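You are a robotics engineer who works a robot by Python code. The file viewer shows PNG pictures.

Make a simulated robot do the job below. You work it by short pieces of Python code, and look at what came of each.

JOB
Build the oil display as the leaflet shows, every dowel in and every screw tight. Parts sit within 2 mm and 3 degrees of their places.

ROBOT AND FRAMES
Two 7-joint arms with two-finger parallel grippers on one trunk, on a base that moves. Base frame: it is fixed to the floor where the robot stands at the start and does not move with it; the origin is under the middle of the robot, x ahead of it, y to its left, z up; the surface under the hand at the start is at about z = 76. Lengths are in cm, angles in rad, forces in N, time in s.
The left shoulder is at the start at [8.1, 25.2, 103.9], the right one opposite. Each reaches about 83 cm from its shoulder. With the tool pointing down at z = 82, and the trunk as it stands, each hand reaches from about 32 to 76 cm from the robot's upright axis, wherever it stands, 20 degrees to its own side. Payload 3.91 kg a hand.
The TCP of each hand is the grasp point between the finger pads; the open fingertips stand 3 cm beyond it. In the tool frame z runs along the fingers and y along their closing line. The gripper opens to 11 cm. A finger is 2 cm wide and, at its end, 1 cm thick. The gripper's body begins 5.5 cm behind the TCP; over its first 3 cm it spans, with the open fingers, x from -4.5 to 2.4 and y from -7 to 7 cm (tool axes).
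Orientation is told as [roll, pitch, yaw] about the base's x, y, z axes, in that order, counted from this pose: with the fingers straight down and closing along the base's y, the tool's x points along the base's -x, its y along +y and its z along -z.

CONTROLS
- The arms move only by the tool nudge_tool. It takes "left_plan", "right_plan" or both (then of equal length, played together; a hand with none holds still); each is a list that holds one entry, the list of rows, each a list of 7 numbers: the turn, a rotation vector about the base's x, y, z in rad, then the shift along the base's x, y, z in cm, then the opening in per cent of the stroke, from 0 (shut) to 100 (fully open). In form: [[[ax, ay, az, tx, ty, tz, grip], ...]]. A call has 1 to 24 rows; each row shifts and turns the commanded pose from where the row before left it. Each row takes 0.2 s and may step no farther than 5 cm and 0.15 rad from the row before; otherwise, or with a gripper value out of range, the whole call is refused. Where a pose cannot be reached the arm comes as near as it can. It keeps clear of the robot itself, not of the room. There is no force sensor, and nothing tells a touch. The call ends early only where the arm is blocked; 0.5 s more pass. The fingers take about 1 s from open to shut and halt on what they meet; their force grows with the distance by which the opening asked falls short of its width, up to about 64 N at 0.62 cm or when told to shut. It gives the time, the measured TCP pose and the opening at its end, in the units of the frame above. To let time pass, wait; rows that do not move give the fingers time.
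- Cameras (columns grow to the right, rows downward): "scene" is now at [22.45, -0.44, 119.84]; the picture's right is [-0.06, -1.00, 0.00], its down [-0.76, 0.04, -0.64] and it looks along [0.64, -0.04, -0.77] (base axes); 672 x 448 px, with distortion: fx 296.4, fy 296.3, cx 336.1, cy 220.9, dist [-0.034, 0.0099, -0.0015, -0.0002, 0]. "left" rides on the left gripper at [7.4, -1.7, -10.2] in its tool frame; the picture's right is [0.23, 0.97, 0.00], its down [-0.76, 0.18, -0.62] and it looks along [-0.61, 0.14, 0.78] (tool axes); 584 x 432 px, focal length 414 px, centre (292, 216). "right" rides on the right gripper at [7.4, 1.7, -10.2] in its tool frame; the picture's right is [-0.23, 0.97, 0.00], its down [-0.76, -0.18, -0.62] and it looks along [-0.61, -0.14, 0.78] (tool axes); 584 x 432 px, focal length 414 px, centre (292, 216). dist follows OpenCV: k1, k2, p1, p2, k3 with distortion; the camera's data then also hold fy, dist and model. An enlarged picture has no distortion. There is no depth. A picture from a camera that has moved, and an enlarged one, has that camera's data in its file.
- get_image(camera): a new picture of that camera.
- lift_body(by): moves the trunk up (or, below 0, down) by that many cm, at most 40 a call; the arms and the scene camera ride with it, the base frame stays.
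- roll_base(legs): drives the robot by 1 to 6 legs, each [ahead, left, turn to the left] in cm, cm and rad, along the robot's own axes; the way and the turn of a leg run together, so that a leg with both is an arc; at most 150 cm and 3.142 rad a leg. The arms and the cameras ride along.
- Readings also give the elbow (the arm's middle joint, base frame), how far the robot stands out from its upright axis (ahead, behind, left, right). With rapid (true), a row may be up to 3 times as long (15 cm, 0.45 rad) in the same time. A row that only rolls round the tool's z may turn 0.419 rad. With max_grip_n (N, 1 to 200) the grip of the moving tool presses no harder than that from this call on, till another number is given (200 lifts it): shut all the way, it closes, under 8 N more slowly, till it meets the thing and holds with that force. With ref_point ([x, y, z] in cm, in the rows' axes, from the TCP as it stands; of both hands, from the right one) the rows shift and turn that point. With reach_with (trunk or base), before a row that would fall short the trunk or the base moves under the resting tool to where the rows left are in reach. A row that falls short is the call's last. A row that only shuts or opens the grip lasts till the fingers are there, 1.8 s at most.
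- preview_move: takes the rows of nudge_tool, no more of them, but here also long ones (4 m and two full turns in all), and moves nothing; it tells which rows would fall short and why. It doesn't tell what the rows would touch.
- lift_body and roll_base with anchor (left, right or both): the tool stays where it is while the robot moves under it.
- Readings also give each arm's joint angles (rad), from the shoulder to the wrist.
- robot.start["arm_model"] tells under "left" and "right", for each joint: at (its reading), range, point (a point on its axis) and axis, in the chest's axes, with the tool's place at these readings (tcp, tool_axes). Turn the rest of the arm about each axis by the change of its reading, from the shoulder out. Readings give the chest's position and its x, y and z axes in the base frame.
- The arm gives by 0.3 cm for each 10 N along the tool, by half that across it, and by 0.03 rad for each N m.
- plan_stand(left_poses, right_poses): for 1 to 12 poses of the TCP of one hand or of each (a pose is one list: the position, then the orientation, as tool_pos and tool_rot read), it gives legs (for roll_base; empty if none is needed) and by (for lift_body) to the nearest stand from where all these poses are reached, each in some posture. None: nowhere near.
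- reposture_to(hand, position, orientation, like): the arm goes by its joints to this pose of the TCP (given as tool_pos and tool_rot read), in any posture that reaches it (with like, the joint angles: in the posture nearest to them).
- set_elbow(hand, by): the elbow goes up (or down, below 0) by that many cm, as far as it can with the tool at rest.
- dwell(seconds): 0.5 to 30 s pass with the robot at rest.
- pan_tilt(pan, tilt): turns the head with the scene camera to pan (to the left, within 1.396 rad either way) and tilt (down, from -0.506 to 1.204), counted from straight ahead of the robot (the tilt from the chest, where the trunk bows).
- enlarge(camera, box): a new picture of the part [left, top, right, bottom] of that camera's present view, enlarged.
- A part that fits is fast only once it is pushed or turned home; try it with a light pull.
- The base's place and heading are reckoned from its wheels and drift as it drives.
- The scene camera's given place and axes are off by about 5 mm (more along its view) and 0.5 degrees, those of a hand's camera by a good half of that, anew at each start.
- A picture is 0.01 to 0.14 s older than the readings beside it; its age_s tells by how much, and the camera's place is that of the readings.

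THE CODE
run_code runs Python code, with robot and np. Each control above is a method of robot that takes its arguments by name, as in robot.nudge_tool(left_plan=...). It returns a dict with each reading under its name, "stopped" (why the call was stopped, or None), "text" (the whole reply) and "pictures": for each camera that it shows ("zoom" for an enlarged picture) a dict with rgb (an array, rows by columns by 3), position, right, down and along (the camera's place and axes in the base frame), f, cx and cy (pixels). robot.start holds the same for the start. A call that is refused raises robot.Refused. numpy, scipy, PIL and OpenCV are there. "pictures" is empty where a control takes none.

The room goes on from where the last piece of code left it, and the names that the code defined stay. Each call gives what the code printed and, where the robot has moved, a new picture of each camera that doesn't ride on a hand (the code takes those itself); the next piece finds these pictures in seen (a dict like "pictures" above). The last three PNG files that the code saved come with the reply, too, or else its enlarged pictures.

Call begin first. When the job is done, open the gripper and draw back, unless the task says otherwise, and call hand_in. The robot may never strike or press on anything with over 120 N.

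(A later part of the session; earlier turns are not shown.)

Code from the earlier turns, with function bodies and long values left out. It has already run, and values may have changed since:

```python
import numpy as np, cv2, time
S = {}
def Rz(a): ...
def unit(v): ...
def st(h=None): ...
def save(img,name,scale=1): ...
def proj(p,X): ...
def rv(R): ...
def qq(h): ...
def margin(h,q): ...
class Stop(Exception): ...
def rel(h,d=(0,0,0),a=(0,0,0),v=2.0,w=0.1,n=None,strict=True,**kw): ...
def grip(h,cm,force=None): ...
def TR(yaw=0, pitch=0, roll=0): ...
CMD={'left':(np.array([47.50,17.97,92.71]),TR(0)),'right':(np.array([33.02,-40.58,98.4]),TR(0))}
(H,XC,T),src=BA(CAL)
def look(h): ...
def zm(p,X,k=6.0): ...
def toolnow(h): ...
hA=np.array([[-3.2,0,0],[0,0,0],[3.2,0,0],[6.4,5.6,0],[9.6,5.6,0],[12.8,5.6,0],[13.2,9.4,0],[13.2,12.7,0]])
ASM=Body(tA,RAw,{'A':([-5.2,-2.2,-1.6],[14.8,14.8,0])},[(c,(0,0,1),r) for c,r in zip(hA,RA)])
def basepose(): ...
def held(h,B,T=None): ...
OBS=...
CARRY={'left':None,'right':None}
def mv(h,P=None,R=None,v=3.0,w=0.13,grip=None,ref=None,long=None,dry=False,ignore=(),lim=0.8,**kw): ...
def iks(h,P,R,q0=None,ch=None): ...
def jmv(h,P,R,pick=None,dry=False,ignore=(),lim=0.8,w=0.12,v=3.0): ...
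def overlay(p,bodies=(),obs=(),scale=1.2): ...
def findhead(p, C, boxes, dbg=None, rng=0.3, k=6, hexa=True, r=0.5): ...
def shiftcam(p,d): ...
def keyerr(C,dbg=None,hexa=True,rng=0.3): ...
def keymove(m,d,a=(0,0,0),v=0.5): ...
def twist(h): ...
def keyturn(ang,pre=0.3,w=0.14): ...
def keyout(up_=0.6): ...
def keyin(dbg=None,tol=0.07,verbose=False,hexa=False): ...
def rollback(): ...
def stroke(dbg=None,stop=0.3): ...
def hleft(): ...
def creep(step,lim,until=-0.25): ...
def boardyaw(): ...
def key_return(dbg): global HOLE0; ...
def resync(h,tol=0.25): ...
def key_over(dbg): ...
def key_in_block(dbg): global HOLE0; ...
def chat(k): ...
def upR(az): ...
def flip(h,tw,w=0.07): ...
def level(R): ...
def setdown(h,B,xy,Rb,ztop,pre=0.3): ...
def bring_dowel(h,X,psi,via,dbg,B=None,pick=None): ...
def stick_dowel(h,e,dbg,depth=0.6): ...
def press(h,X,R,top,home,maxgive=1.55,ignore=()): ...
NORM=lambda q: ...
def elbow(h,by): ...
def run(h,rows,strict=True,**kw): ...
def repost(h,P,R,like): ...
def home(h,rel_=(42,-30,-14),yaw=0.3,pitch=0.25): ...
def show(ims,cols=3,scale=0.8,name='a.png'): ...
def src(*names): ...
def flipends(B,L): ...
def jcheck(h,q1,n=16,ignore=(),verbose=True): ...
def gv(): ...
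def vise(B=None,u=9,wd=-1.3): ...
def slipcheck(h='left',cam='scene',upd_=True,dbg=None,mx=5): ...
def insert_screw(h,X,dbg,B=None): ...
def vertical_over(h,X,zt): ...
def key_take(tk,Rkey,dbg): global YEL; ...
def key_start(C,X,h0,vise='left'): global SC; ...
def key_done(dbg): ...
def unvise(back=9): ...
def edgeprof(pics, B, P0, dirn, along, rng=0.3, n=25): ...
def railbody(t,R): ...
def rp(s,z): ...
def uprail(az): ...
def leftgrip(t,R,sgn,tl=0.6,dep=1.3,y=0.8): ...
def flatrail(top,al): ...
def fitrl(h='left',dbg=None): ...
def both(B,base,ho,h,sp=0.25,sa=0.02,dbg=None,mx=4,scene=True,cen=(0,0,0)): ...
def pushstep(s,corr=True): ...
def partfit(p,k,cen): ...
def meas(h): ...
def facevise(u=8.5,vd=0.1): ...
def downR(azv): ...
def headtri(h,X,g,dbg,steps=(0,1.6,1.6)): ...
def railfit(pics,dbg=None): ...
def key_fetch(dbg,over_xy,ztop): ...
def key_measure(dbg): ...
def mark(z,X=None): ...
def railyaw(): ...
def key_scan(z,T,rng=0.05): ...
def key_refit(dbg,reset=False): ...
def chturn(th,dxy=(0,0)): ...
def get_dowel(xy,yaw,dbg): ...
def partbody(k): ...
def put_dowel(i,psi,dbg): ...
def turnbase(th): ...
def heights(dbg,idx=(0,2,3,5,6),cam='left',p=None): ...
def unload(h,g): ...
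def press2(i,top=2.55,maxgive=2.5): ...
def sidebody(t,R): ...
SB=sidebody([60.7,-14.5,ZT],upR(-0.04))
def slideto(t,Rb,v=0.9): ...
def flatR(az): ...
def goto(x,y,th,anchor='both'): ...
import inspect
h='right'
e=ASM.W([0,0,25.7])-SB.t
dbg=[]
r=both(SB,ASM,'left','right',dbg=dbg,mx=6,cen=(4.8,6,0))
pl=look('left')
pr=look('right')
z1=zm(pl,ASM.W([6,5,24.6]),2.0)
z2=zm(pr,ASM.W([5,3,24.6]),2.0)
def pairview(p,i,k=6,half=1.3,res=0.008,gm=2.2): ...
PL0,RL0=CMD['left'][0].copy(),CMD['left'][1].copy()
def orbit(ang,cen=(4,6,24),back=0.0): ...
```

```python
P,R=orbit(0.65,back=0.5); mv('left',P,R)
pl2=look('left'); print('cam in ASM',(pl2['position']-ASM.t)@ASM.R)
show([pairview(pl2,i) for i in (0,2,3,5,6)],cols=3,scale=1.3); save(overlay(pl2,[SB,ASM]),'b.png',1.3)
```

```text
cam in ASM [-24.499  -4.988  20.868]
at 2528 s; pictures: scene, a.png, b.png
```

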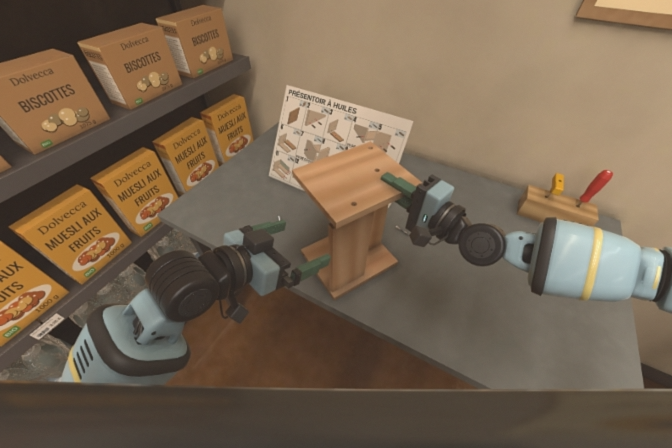

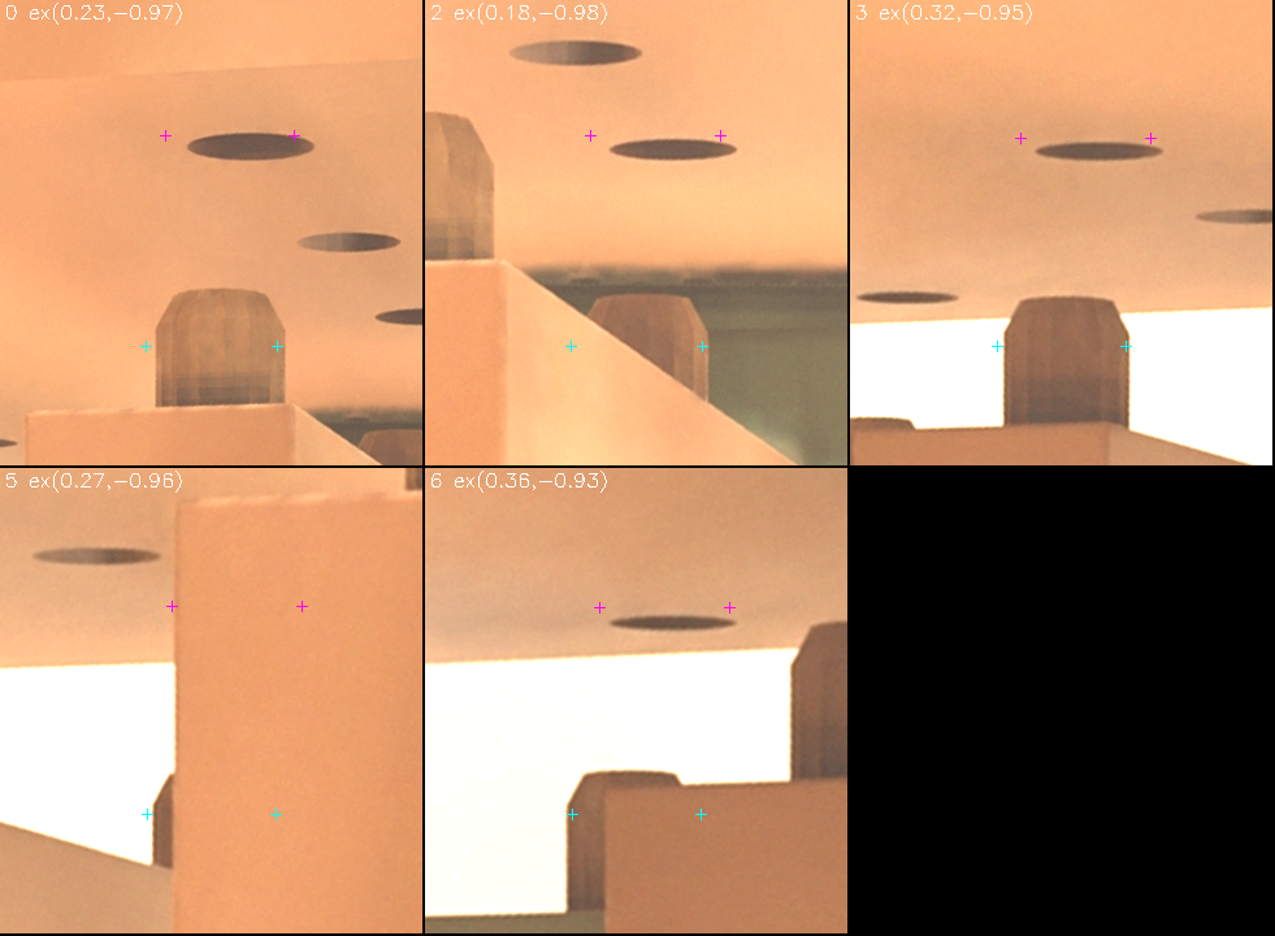

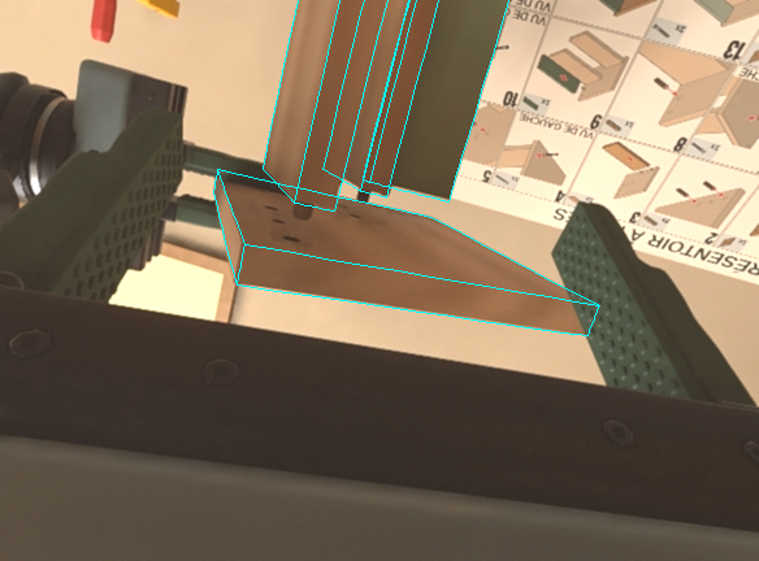

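```python
h='right'
T=toolnow(h); held(h,SB,T)
a=ASM.R@np.array([0.002,0,0.002]); C=SB.W([5,4,0])
d=ASM.R@np.array([-0.22,0.15,-0.6])-np.cross(a,C-T[0])
rel(h,d,a,v=0.4)
held(h,SB); print('SB in ASM',(SB.t-ASM.t)@ASM.R, rv(SB.R@ASM.R.T)@ASM.R)
pl2=look('left')
i2=[pairview(pl2,i,half=0.9,res=0.007) for i in (0,2,3,5,6)]
mv('left',PL0,RL0); pl=look('left')
i1=[pairview(pl,i,half=0.9,res=0.007) for i in (0,2,3,5,6)]
show(i2+i1,cols=5,scale=1.2)
```

```text
SB in ASM [-0.096  0.123 24.868] [-0.004 -0.002 -0.002]
at 2531 s; pictures: scene, a.png
```

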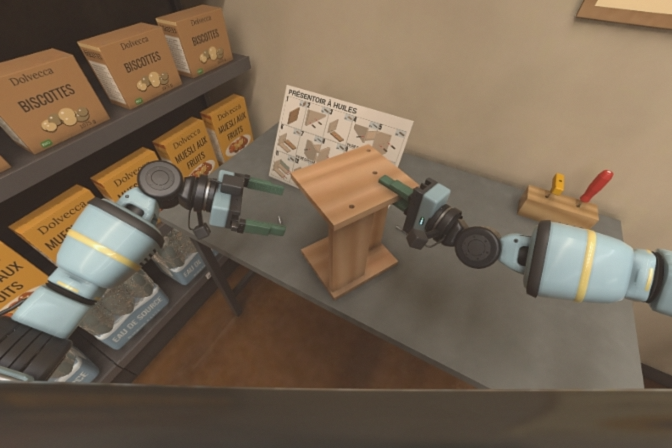

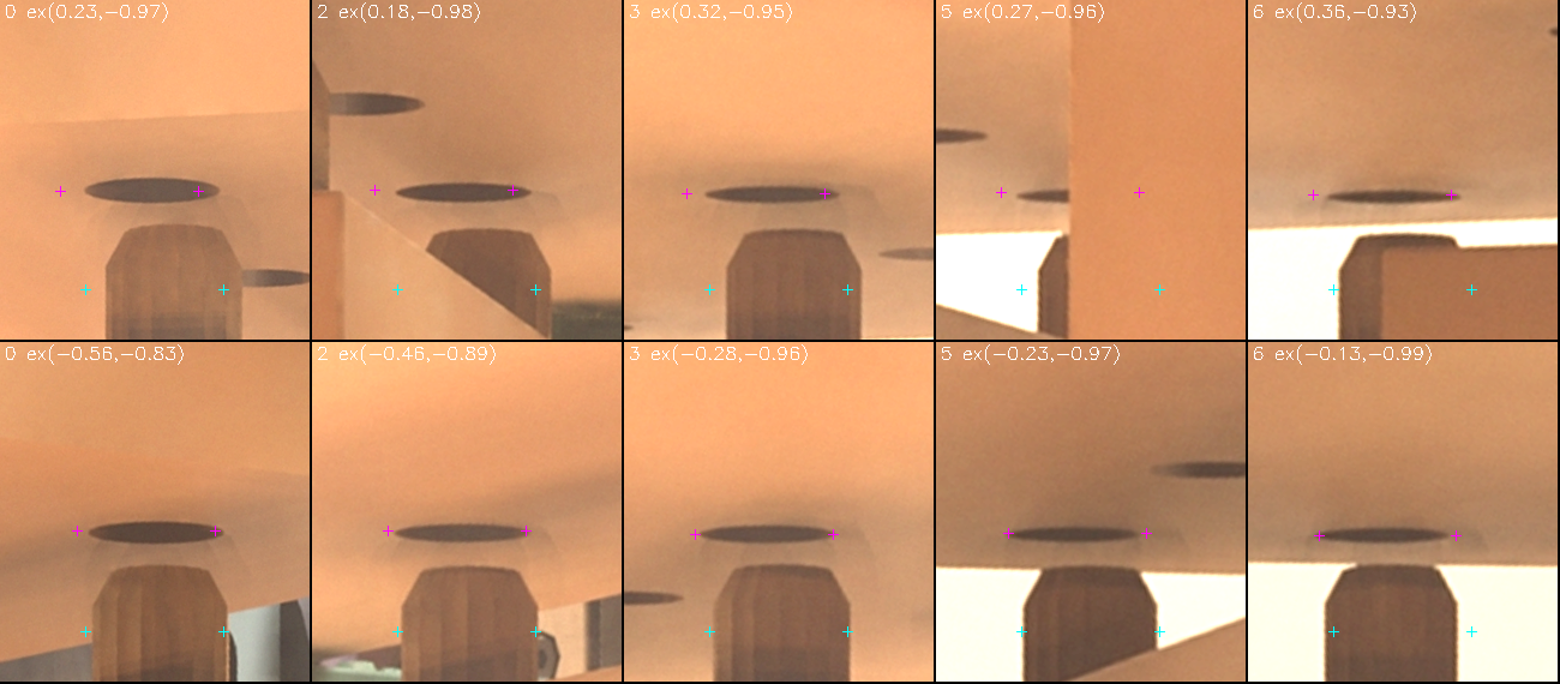

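```python
h='right'
def sbnow():
    T=toolnow(h); held(h,SB,T); return (SB.W([5,4,0])-ASM.t)@ASM.R-np.array([5,4,0]), rv(SB.R@ASM.R.T)@ASM.R
c0,a0=sbnow(); print(c0,a0)
TGT=c0+np.array([0.08,-0.09,0])
for k in range(5):
    c,a=sbnow(); e=TGT-c; e[2]=0; print('e',e,c[2],a)
    if np.linalg.norm(e)<0.03: break
    rel(h,ASM.R@(e*0.7),v=0.4)
pl=look('left')
i1=[pairview(pl,i,half=0.9,res=0.007) for i in (0,2,3,5,6)]
show(i1,cols=5,scale=1.2)
```

```text
[-0.147  0.153 24.849] [-0.004 -0.    -0.002]
e [ 0.08 -0.09  0.  ] 24.849289602925566 [-0.004 -0.    -0.002]
e [ 0.088 -0.085  0.   ] 24.855775769790768 [-0.004 -0.001 -0.002]
e [-0.011 -0.012  0.   ] 24.778122066178213 [-0.005 -0.001 -0.001]
at 2532 s; pictures: scene, a.png
```

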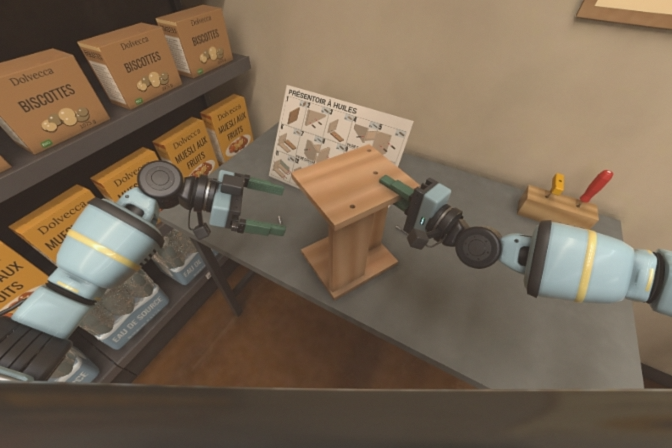

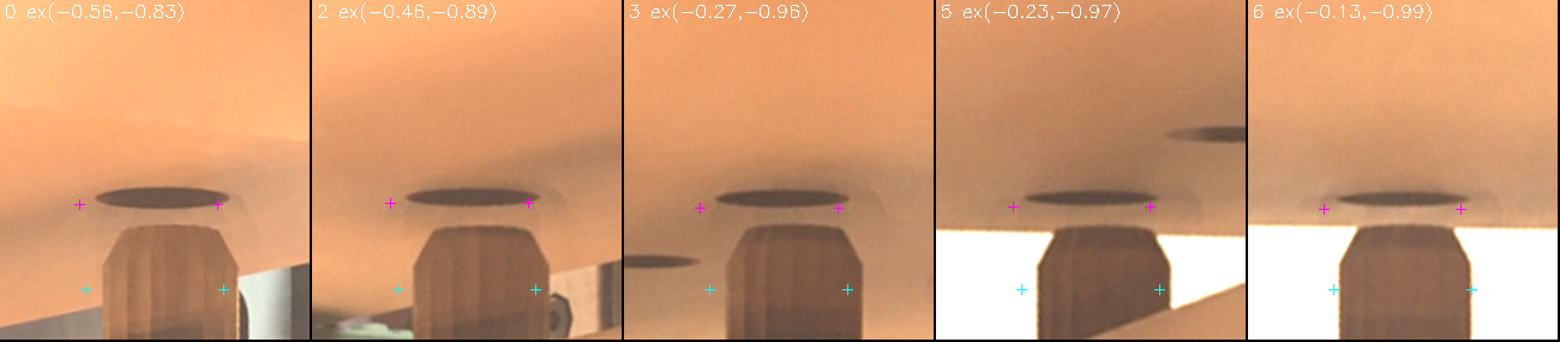

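```python
h='right'
def giveR():
    P,R=toolnow(h); return (P-CMD[h][0])@ASM.R, rv(R@CMD[h][1].T)@ASM.R
print(giveR())
rel(h,ASM.R@np.array([0,-0.04,-0.25]),v=0.3); print(sbnow(),giveR())
rel(h,ASM.R@np.array([0,0,-0.25]),v=0.3); print(sbnow(),giveR())
pl=look('left')
i1=[pairview(pl,i,half=0.9,res=0.007) for i in (0,2,3,5,6)]
show(i1,cols=5,scale=1.2)
```

```text
(array([ 0.011,  0.05 , -0.285]), array([-0.006,  0.007, -0.002]))
(array([-0.127, -0.059, 24.674]), array([-0.005,  0.   , -0.001])) (array([-0.058, -0.046, -0.145]), array([-0.006,  0.008, -0.002]))
(array([ 0.031, -0.037, 24.417]), array([-0.005, -0.001, -0.003])) (array([ 0.091, -0.032, -0.147]), array([-0.005,  0.007, -0.004]))
at 2533 s; pictures: scene, a.png
```

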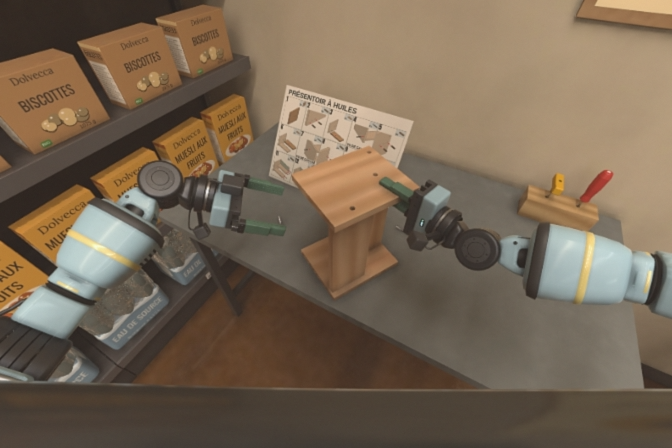

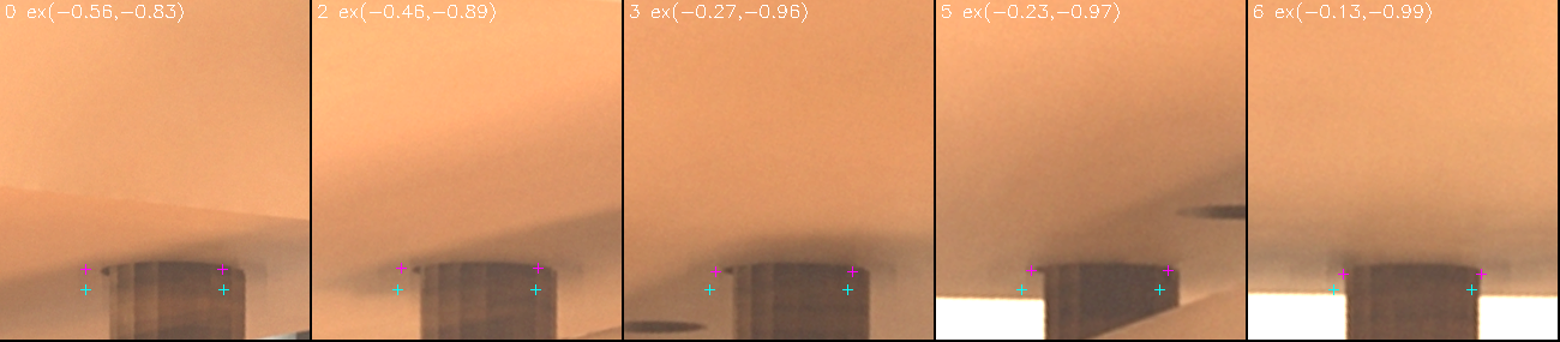

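```python
h='right'
for k in range(3):
    rel(h,ASM.R@np.array([0,-0.02 if k==0 else 0,-0.25]),v=0.3); c,a=sbnow(); g,ga=giveR(); print(c,a,'give',g,ga)
    if g[2]>0.35: break
pl=look('left')
i1=[pairview(pl,i,half=1.3,res=0.01) for i in (0,2,3,5,6)]
show(i1,cols=5,scale=1.2); save(overlay(pl,[SB,ASM]),'b.png',1.3)
```

```text
[-0.033 -0.004 24.386] [-0.001  0.    -0.003] give [0.03  0.02  0.052] [-0.002  0.008 -0.003]
[-0.033  0.072 24.354] [ 0.004  0.004 -0.003] give [0.032 0.09  0.232] [ 0.003  0.012 -0.003]
[-0.09  -0.012 24.372] [ 0.01   0.005 -0.003] give [-0.026 -0.001  0.467] [ 0.01   0.013 -0.004]
at 2535 s; pictures: scene, a.png, b.png
```

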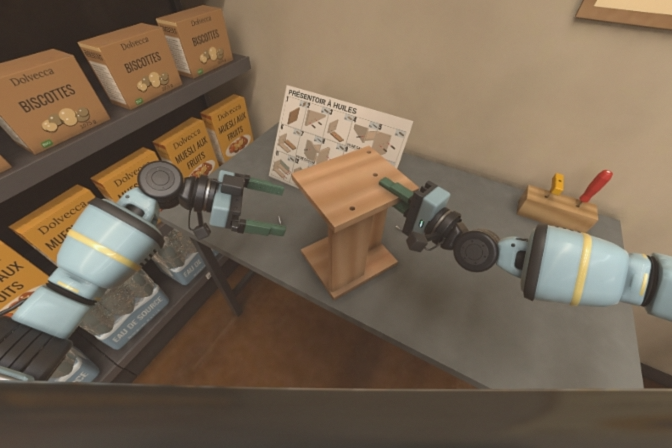

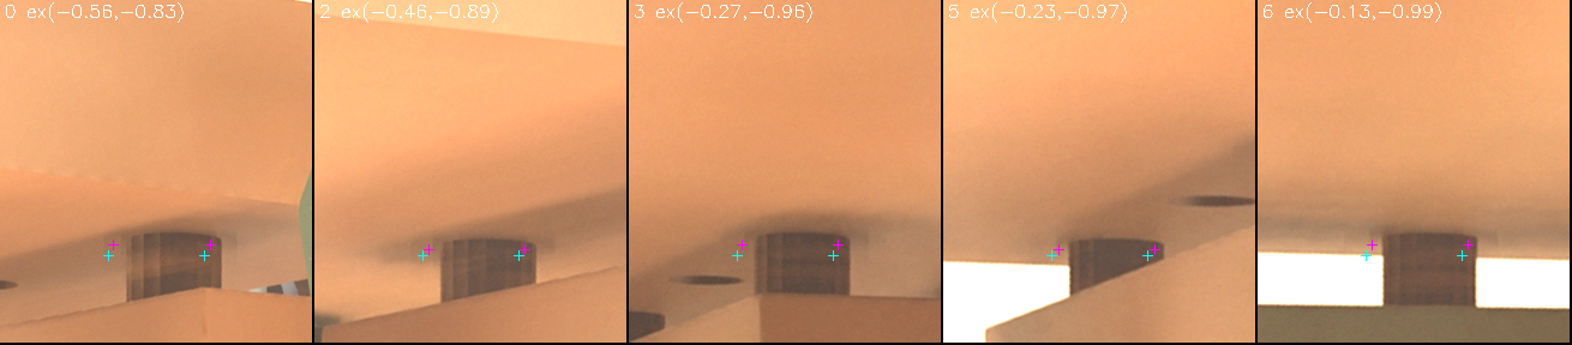

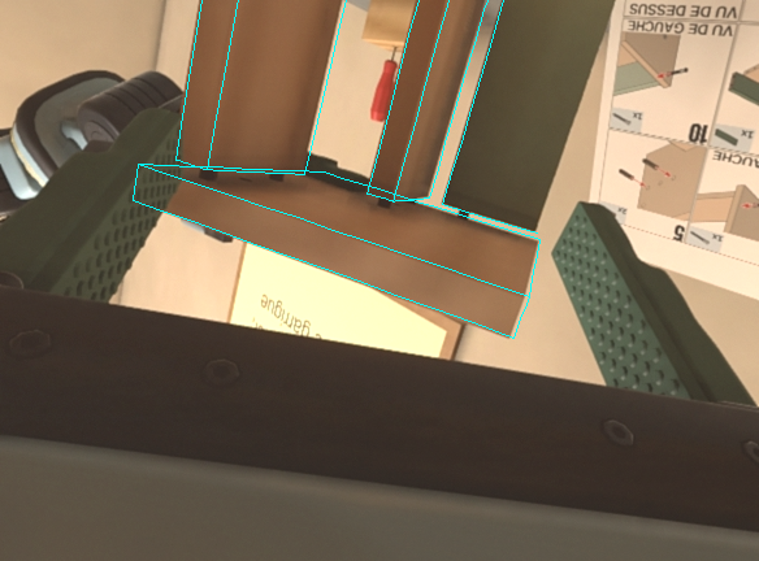

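```python
h='right'
rel(h,[0,0,0.35],v=0.3); print(sbnow(),giveR())
src('press','TR','jmv','guard','clearance','handsph')
```

```text
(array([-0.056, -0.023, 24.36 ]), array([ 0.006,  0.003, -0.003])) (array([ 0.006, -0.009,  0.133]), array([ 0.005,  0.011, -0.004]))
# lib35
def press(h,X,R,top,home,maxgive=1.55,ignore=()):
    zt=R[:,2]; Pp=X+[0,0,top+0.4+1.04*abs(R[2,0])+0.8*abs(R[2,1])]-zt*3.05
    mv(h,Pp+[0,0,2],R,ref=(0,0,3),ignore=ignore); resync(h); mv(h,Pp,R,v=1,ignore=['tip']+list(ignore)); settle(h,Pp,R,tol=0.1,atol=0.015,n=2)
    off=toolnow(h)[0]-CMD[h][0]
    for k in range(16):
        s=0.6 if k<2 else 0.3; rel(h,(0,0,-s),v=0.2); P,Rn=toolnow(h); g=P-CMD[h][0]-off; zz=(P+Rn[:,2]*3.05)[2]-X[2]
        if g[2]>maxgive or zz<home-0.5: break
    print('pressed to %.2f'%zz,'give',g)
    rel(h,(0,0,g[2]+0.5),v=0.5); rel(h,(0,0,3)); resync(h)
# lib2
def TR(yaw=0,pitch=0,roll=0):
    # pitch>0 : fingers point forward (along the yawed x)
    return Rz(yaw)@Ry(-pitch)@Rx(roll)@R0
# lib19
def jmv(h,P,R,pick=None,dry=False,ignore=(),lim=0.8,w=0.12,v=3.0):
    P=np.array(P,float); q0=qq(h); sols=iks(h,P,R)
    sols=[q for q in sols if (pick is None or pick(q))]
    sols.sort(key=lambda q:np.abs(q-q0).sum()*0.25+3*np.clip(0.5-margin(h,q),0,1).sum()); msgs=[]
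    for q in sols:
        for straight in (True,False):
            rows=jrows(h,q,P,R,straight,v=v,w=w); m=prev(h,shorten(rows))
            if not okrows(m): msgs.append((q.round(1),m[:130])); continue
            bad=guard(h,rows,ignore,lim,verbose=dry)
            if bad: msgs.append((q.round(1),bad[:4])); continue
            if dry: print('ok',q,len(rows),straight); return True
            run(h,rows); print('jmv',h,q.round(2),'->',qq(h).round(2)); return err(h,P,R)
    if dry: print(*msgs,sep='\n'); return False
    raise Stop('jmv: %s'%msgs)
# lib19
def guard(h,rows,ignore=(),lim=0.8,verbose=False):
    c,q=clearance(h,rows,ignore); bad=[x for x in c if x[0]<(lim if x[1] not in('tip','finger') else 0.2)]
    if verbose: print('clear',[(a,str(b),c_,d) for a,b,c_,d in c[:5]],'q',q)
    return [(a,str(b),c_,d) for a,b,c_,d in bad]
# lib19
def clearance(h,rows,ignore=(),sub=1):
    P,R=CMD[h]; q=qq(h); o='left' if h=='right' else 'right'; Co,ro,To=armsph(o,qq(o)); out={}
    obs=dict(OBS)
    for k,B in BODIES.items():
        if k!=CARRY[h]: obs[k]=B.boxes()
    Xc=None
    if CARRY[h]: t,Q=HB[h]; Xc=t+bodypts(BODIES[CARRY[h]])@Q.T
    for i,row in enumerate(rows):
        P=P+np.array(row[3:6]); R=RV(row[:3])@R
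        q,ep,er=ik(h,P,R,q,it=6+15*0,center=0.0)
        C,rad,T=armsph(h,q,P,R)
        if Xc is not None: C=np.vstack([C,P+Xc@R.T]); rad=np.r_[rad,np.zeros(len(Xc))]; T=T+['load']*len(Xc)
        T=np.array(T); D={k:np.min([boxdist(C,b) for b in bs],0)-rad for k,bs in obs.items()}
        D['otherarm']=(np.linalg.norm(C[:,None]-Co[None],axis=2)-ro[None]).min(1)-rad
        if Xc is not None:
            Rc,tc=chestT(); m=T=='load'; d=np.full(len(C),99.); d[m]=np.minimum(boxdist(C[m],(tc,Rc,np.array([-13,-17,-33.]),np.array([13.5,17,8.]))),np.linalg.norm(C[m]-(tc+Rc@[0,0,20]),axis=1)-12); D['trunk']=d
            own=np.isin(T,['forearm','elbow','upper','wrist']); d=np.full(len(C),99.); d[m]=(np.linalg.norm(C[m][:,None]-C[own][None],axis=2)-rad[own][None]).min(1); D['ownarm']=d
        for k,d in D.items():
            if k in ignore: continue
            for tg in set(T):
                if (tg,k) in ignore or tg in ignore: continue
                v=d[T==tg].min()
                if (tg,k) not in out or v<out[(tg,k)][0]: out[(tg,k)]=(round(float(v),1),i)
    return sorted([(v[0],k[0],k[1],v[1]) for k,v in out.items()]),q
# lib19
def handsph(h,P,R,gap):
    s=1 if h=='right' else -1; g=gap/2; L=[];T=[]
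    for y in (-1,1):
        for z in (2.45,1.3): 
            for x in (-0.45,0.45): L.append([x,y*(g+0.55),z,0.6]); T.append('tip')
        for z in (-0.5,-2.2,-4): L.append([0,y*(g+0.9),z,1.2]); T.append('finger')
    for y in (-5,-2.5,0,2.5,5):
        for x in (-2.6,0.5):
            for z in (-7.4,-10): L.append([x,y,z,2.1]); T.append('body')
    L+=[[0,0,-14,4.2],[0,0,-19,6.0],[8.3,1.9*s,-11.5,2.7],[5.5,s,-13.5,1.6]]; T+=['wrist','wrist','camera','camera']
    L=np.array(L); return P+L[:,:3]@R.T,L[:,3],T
at 2535 s; pictures: scene
```

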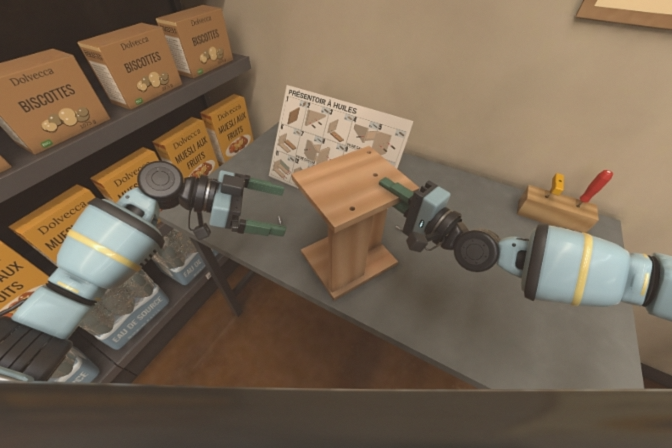

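```python
h='left'
held('right',SB)
for vw in ((0.5,0.6),(4.8,3),(9.6,5.6),(13.2,9.4)):
    X=SB.W([*vw,1.6]); 
    for yaw in (-0.2,0.5):
      for pit in (0,0.2):
        R=TR(yaw,pit); s=iks(h,X-R[:,2]*3.05,R); print(vw,X.round(1),yaw,pit,[(q.round(1).tolist(),round(float(margin(h,q).min()),2)) for q in s][:2])
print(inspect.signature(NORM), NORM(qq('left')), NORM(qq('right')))
```

```text
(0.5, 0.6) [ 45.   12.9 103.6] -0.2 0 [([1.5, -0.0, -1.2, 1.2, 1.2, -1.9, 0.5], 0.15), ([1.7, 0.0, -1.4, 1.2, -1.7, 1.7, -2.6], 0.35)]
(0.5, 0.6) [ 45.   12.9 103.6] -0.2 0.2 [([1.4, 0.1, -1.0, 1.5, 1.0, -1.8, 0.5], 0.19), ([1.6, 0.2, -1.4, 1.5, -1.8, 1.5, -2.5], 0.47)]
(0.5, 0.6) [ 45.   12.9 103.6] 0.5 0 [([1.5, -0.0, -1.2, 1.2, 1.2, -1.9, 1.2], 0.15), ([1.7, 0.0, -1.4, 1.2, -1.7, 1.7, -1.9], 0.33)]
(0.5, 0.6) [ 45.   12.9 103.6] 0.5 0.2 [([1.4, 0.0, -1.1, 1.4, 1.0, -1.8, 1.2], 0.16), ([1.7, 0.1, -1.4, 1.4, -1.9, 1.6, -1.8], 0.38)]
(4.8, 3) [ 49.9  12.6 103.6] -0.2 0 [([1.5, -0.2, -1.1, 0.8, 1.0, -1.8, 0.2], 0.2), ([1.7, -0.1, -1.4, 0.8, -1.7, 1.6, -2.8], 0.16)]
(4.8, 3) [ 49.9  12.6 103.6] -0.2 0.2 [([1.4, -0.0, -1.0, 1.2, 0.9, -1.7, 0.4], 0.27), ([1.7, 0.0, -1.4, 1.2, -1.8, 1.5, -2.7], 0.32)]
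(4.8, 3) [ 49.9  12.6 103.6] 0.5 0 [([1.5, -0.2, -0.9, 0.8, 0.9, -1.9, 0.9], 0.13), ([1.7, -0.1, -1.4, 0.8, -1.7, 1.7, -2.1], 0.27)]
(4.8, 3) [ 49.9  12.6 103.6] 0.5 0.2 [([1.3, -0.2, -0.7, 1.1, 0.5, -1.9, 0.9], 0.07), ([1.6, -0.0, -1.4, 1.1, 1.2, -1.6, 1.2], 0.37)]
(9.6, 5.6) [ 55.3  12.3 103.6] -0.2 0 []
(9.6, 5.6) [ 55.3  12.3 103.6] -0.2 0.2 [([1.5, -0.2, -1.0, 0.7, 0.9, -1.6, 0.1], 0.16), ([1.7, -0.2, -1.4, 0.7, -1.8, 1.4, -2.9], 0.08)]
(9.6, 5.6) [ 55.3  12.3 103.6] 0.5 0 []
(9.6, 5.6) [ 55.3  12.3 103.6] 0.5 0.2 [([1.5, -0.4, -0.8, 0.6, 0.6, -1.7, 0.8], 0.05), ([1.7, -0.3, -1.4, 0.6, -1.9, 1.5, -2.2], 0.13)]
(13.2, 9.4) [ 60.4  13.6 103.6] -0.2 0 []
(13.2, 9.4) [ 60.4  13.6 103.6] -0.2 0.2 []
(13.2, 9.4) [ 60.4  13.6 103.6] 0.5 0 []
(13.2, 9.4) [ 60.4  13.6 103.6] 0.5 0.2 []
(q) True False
at 2535 s; pictures: none, as the robot has not moved
```

```python
h='left'
mv(h,CMD[h][0]+np.array([-3,2,13]))
grip(h,0,force=200)
X=SB.W([2.2,1.4,1.6]); R=TR(-0.2,0.3); P=X-R[:,2]*3.05+[0,0,5]
print(mv(h,P,R,dry=True)); print(jmv(h,P,R,dry=True,pick=lambda q:q[5]<0))
```

```text
clear [(4.8, 'tip', 'SB', 8), (6.2, 'tip', 'ASM', 8), (7.0, 'tip', 'otherarm', 8), (7.2, 'finger', 'SB', 8), (8.5, 'finger', 'ASM', 8)] q [ 1.524  0.113 -1.116  1.456  1.113 -1.705  0.545]
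True
clear [(4.8, 'tip', 'SB', 10), (6.2, 'tip', 'ASM', 10), (7.0, 'tip', 'otherarm', 10), (7.2, 'finger', 'SB', 10), (8.5, 'finger', 'ASM', 10)] q [ 1.559  0.129 -1.164  1.456  1.157 -1.668  0.562]
ok [ 1.472  0.085 -1.04   1.456  1.042 -1.76   0.514] 11 True
True
at 2538 s; pictures: scene
```

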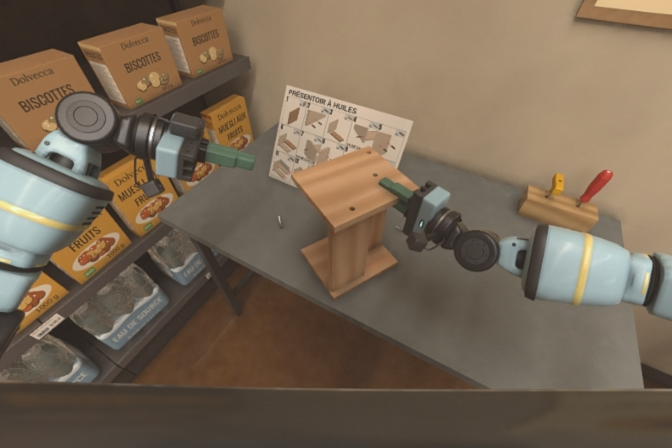

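```python
h='left'
X=SB.W([2.6,1.8,1.6]); R=TR(-0.2,0.3); P=X-R[:,2]*3.05+[0,0,5]
mv(h,P,R); resync(h)
def lowtip(P,R): return (P+R[:,2]*3.05)[2]-1.04*abs(R[2,0])-0.8*abs(R[2,1])
def pressB(h,vw,R,utop,sink=0.3,maxgive=2.0,verbose=True,cb=None):
    X=ASM.W([*vw,utop]); Pp=X+[0,0,0.5+1.04*abs(R[2,0])+0.8*abs(R[2,1])]-R[:,2]*3.05
    ig=[('tip','SB'),('tip','ASM')]
    if np.linalg.norm((CMD[h][0]-Pp)[:2])>0.3 or np.linalg.norm(rv(R@CMD[h][1].T))>0.05: mv(h,Pp+[0,0,1.5],R,ref=(0,0,3),ignore=ig)
    mv(h,Pp,R,v=1,ignore=ig)
    off=toolnow(h)[0]-CMD[h][0]; z0=None; log=[]
    for k in range(16):
        s=0.7 if k<1 else 0.3
        try: rel(h,(0,0,-s),v=0.3)
        except Stop as e: print('stop',str(e)[:80]); break
        P,Rn=toolnow(h); g=P-CMD[h][0]-off; u=lowtip(P,Rn)-ASM.t[2]; log.append('%.2f/%.2f'%(u,g[2]))
        if z0 is None and g[2]>0.3: z0=u
        if g[2]>maxgive or (z0 is not None and z0-u>sink): break
    if verbose: print(vw,' '.join(log),'side',g[:2])
    if cb: cb()
    pressB.g=g; return u
def upB(h,by=1.5):
    g=toolnow(h)[0]-CMD[h][0]
    n=max(1,int(np.ceil(g[2]/0.6))); rel(h,(0,0,max(g[2],0)+0.2),n=n,strict=False); rel(h,(0,0,by),strict=False)
pressB(h,(2.6,1.8),R,26.0,sink=0.25,maxgive=2.0); print(sbnow()) if False else None
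upB(h)
h='right'; print(sbnow(),giveR())
```

```text
resync left [-0.056 -0.099 -0.36 ] [ 0.007 -0.     0.003]
(2.6, 1.8) 26.01/0.10 25.83/0.22 25.81/0.50 25.81/0.80 25.77/1.06 25.68/1.28 25.65/1.54 25.62/1.81 25.57/2.06 side [-0.027 -0.065]
(array([-0.145, -0.028, 24.07 ]), array([ 0.001, -0.006,  0.003])) (array([-0.067,  0.018, -0.095]), array([0.001, 0.002, 0.002]))
at 2549 s; pictures: scene
```

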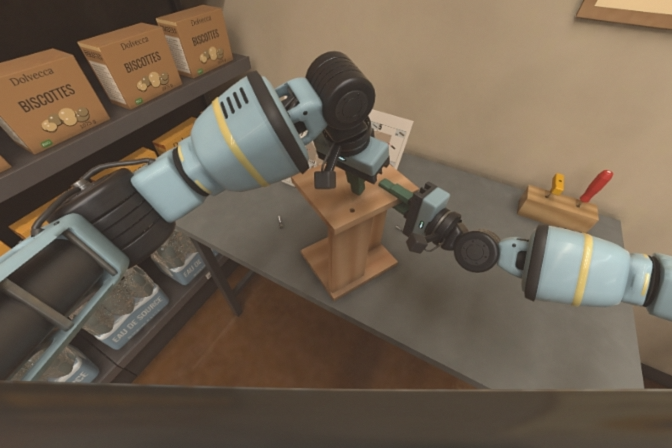

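```python
h='left'; rel(h,(0,0,3)); resync(h)
h='right'; held(h,SB); SB0=(SB.t.copy(),SB.R.copy())
grip(h,4.5); CARRY[h]=None
zt=CMD[h][1][:,2].copy(); zt[2]=0
rel(h,-unit(zt)*9,v=2); resync(h); st('right')
pr=look('right'); save(overlay(pr,[SB,ASM]),'b.png',1.5)
print((pr['position']-ASM.t)@ASM.R)
```

```text
resync right [ 0.018  0.215 -0.223] [-0.003  0.008 -0.   ]
right [49.45, -0.79, 102.37] [1.567, 0.0, -0.354] gap 4.46 q [1.25, 1.059, -1.686, 1.972, 1.691, 0.461, 1.031] elb [37.51, -45.74, 115.57]
[  6.089 -20.328  26.389]
at 2553 s; pictures: scene, b.png
```

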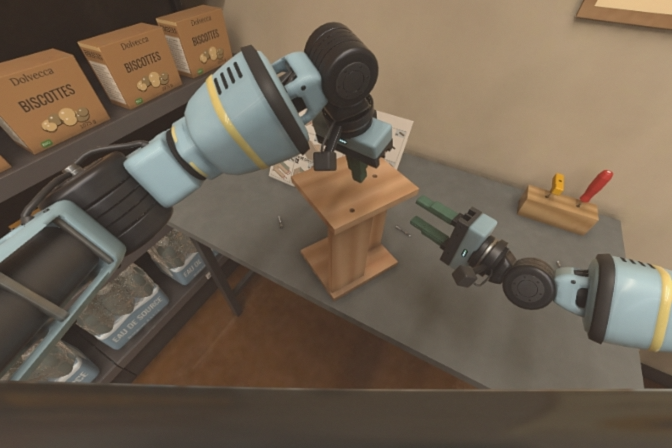

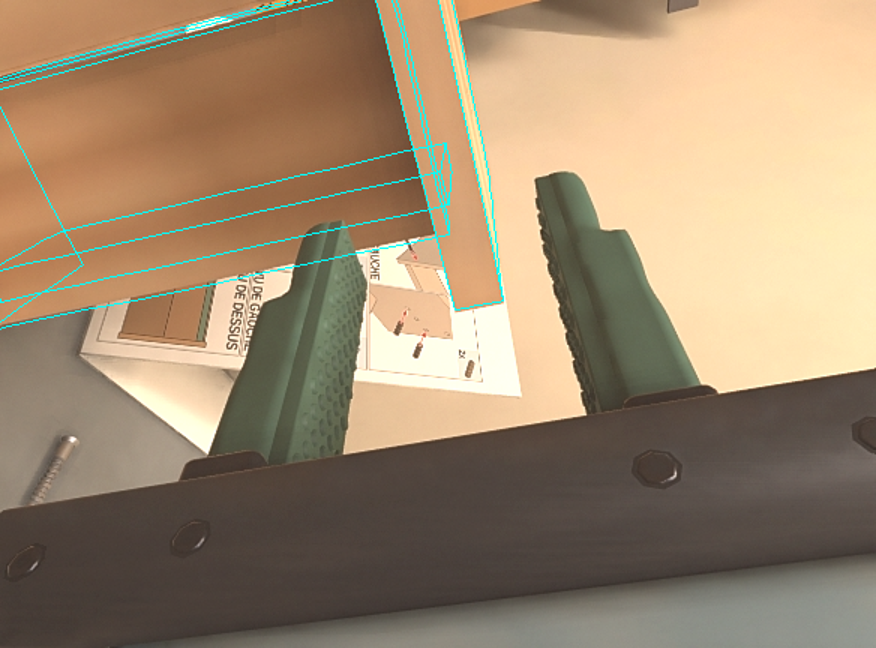

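```python
print([(t.round(1),lo.round(1),hi.round(1)) for t,R_,lo,hi in OBS['store']], [rv(b[1]) for b in OBS['store']])
print(basepose(), {k:v for k,v in S.items() if 'stand' in k or 'out' in k})
rel('right',(0,0,-2.9)); resync('right')
goto(8.0,-7.0,0.42); st(); print(basepose())
def gapview(p,X,half=2.0,hy=0.7,res=0.008,k=6,gm=1.8):
    z=zm(p,X,k); d=X-p['position']; n=ASM.R[:,2]; ex=unit(np.cross(d,n))
    xs=np.arange(-half,half,res); ys=np.arange(hy,-hy,-res)
    G=X+xs[None,:,None]*ex+ys[:,None,None]*n
    uv=proj(z,G.reshape(-1,3)).reshape(len(ys),len(xs),2).astype(np.float32)
    im=np.clip(cv2.remap(z['rgb'],uv[...,0],uv[...,1],cv2.INTER_CUBIC)*gm,0,255).astype(np.uint8)
    for y in np.arange(-0.6,0.61,0.1): cv2.line(im,(0,int((hy-y)/res)),(12 if abs(y)>0.01 else 25,int((hy-y)/res)),(0,255,255),1)
    return im
pr=look('right'); save(overlay(pr,[SB,ASM]),'b.png',1.5); print((pr['position']-ASM.t)@ASM.R)
```

```text
[(array([ 31.1, 111.6, 100. ]), array([-150.,  -20., -100.]), array([150.,  20., 100.]))] [array([ 0.   ,  0.   , -0.007])]
[-1.64  -6.35   0.448] {'stands out': [55.5, 28.0, 33.1, 59.7], "left joints allow a turn about the tool's z of": [3.491, -2.793], "right joints allow a turn about the tool's z of": [1.92, -4.014], 'right hand out of reach, approached as far as the arm can': 'row 1'}
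  resync right [-0.033 -0.131  0.218] [0.001 0.001 0.001]
stopped None
[ 8.66  -6.59   0.423]
left [46.54, 12.98, 111.22] [-0.007, -0.3, -0.199] gap 0.0 q [1.415, 0.307, -1.058, 1.906, 1.154, -1.834, 0.766] elb [24.65, 36.68, 115.71]
right [49.45, -0.88, 99.78] [1.568, 0.0, -0.353] gap 4.46 q [1.117, 1.007, -1.759, 2.159, 1.874, 0.632, 0.646] elb [45.53, -46.61, 112.54]
left [46.54, 12.98, 111.22] [-0.007, -0.3, -0.199] gap 0.0 q [1.415, 0.307, -1.058, 1.906, 1.154, -1.834, 0.766] elb [24.65, 36.68, 115.71]
right [49.45, -0.88, 99.78] [1.568, 0.0, -0.353] gap 4.46 q [1.117, 1.007, -1.759, 2.159, 1.874, 0.632, 0.646] elb [45.53, -46.61, 112.54]
[ 8.66  -6.59   0.423]
[  6.093 -20.44   23.703]
at 2558 s; pictures: scene, b.png
```

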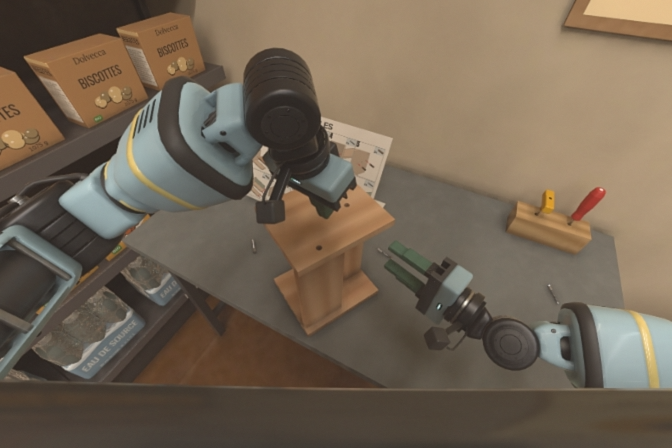

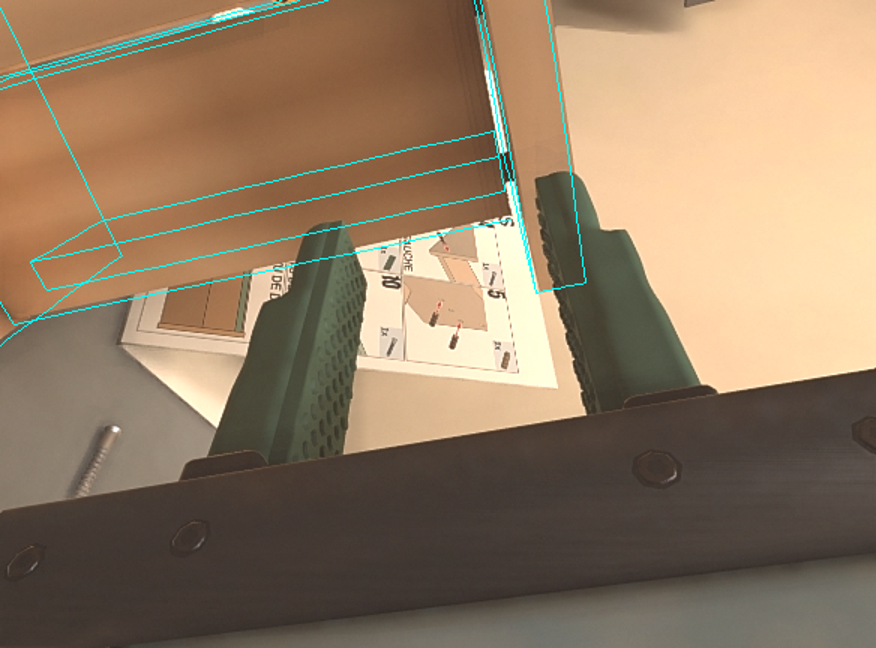

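```python
h='right'; R=Rz(0.33)@CMD[h][1]; mv(h,CMD[h][0]+[-2.5,-3,0],R); resync(h)
grip(h,8)
def gaps(cam='right'):
    p=look(cam); ims=[gapview(p,ASM.W(c),half=2.4,hy=0.7,res=0.01) for c in ((-2.6,-0.8,23.8),(2.6,-0.8,23.8),(7.3,4.8,23.8),(12.2,4.8,23.8))]
    return ims
ims=gaps()
h='left'; R=TR(-0.2,0.2)
pressB(h,(11.6,7.0),R,25.75,sink=0.35,maxgive=2.2); upB(h)
ims+=gaps()
show(ims,cols=4,scale=0.85)
```

```text
(11.6, 7.0) 25.75/0.21 25.79/0.55 25.74/0.80 25.72/1.08 25.63/1.29 25.61/1.58 25.60/1.87 25.61/2.18 25.51/2.38 side [-0.136  0.016]
at 2568 s; pictures: scene, a.png
```

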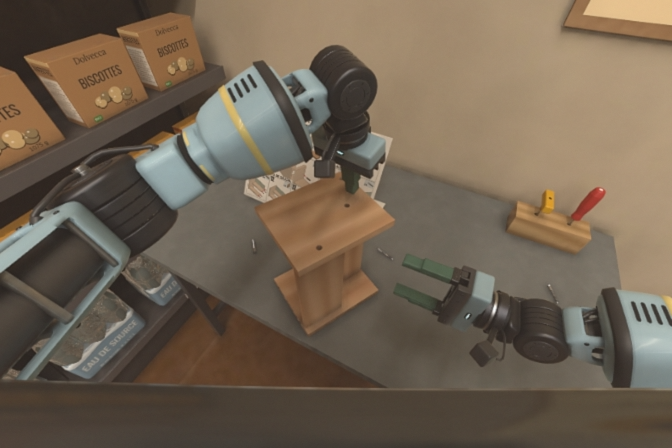

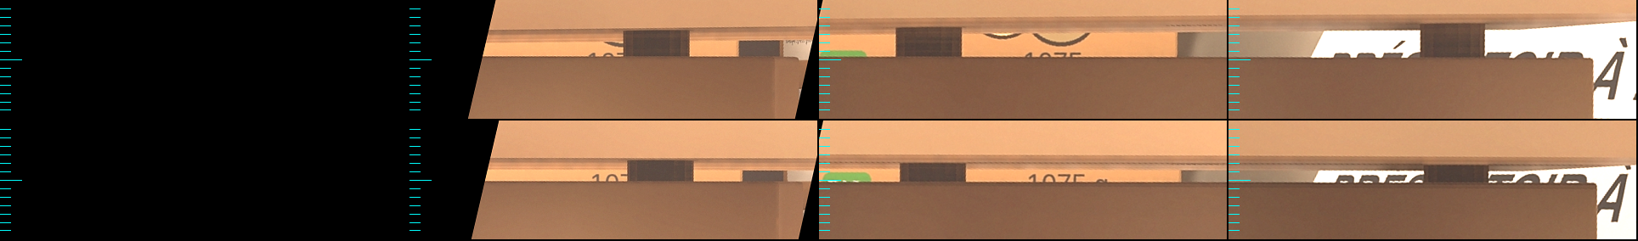

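```python
h='right'; mv(h,CMD[h][0]+ASM.R@np.array([-4.5,-1.5,0])); resync(h)
ims=gaps()
h='left'; R=TR(-0.2,0.2)
for vw in ((1.3,0.5),(11.2,6.3)):
    pressB(h,vw,R,25.6,sink=0.35,maxgive=2.2); upB(h); ims+=gaps()
show(ims,cols=4,scale=0.85)
```

```text
(1.3, 0.5) 25.48/0.22 25.52/0.56 25.55/0.90 25.55/1.19 25.50/1.45 25.47/1.72 25.48/2.03 25.45/2.30 side [-0.053 -0.077]
(11.2, 6.3) 25.45/0.06 25.45/0.36 25.54/0.75 25.53/1.04 25.48/1.29 25.37/1.49 25.39/1.81 25.40/2.12 25.39/2.41 side [-0.15  -0.153]
at 2589 s; pictures: scene, a.png
```

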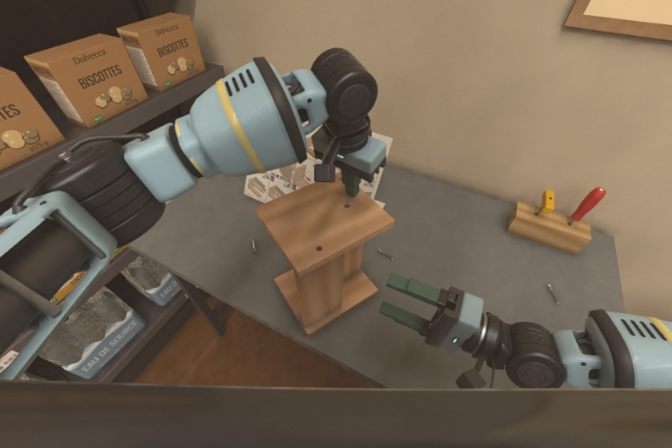

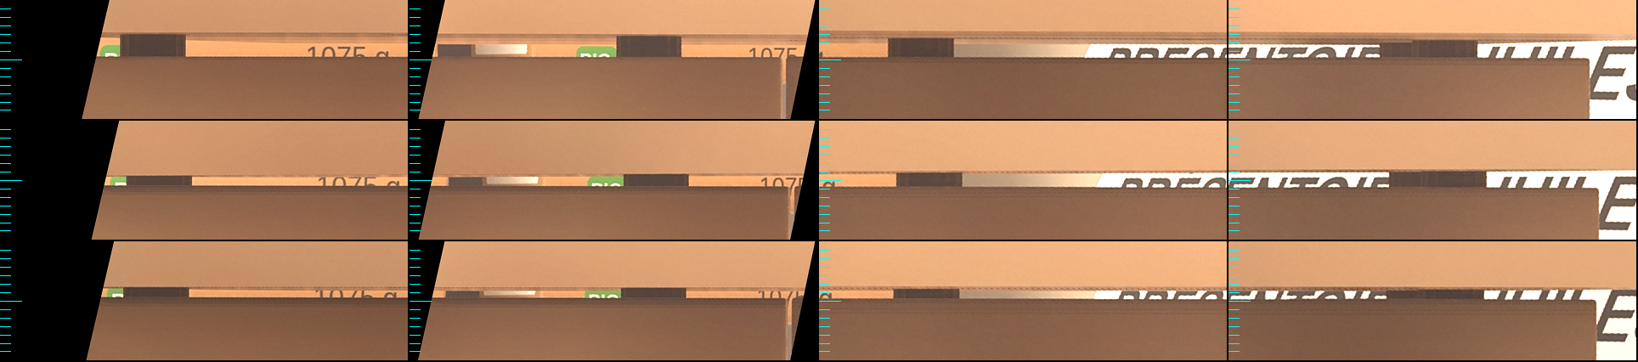

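```python
ims=[]
h='left'; R=TR(-0.2,0.2)
for vw in ((13.0,9.0),(12.4,5.4),(6.0,5.0),(-2.4,0.1),(3.0,0.2)):
    pressB(h,vw,R,25.5,sink=0.35,maxgive=2.15); upB(h); ims+=gaps()
show(ims,cols=4,scale=0.85)
```

```text
(13.0, 9.0) 25.42/0.21 25.41/0.50 25.37/0.76 25.42/1.10 25.41/1.40 25.39/1.68 25.41/2.00 25.40/2.29 side [-0.107  0.009]
(12.4, 5.4) 25.42/0.13 25.40/0.41 25.44/0.75 25.41/1.02 25.33/1.25 25.30/1.52 25.35/1.87 25.39/2.21 side [0.104 0.011]
(6.0, 5.0) 25.37/0.05 25.39/0.37 25.41/0.68 25.41/0.99 25.33/1.21 25.38/1.57 25.35/1.84 25.38/2.17 side [-0.077 -0.007]
(-2.4, 0.1) 25.39/0.08 25.42/0.42 25.36/0.66 25.42/1.02 25.37/1.27 25.35/1.55 25.34/1.84 25.33/2.13 25.32/2.43 side [-0.005 -0.115]
(3.0, 0.2) 25.32/-0.05 25.35/0.28 25.34/0.56 25.30/0.83 25.29/1.12 25.26/1.38 25.29/1.72 25.28/2.01 25.28/2.32 side [-0.23   0.012]
at 2634 s; pictures: scene, a.png
```

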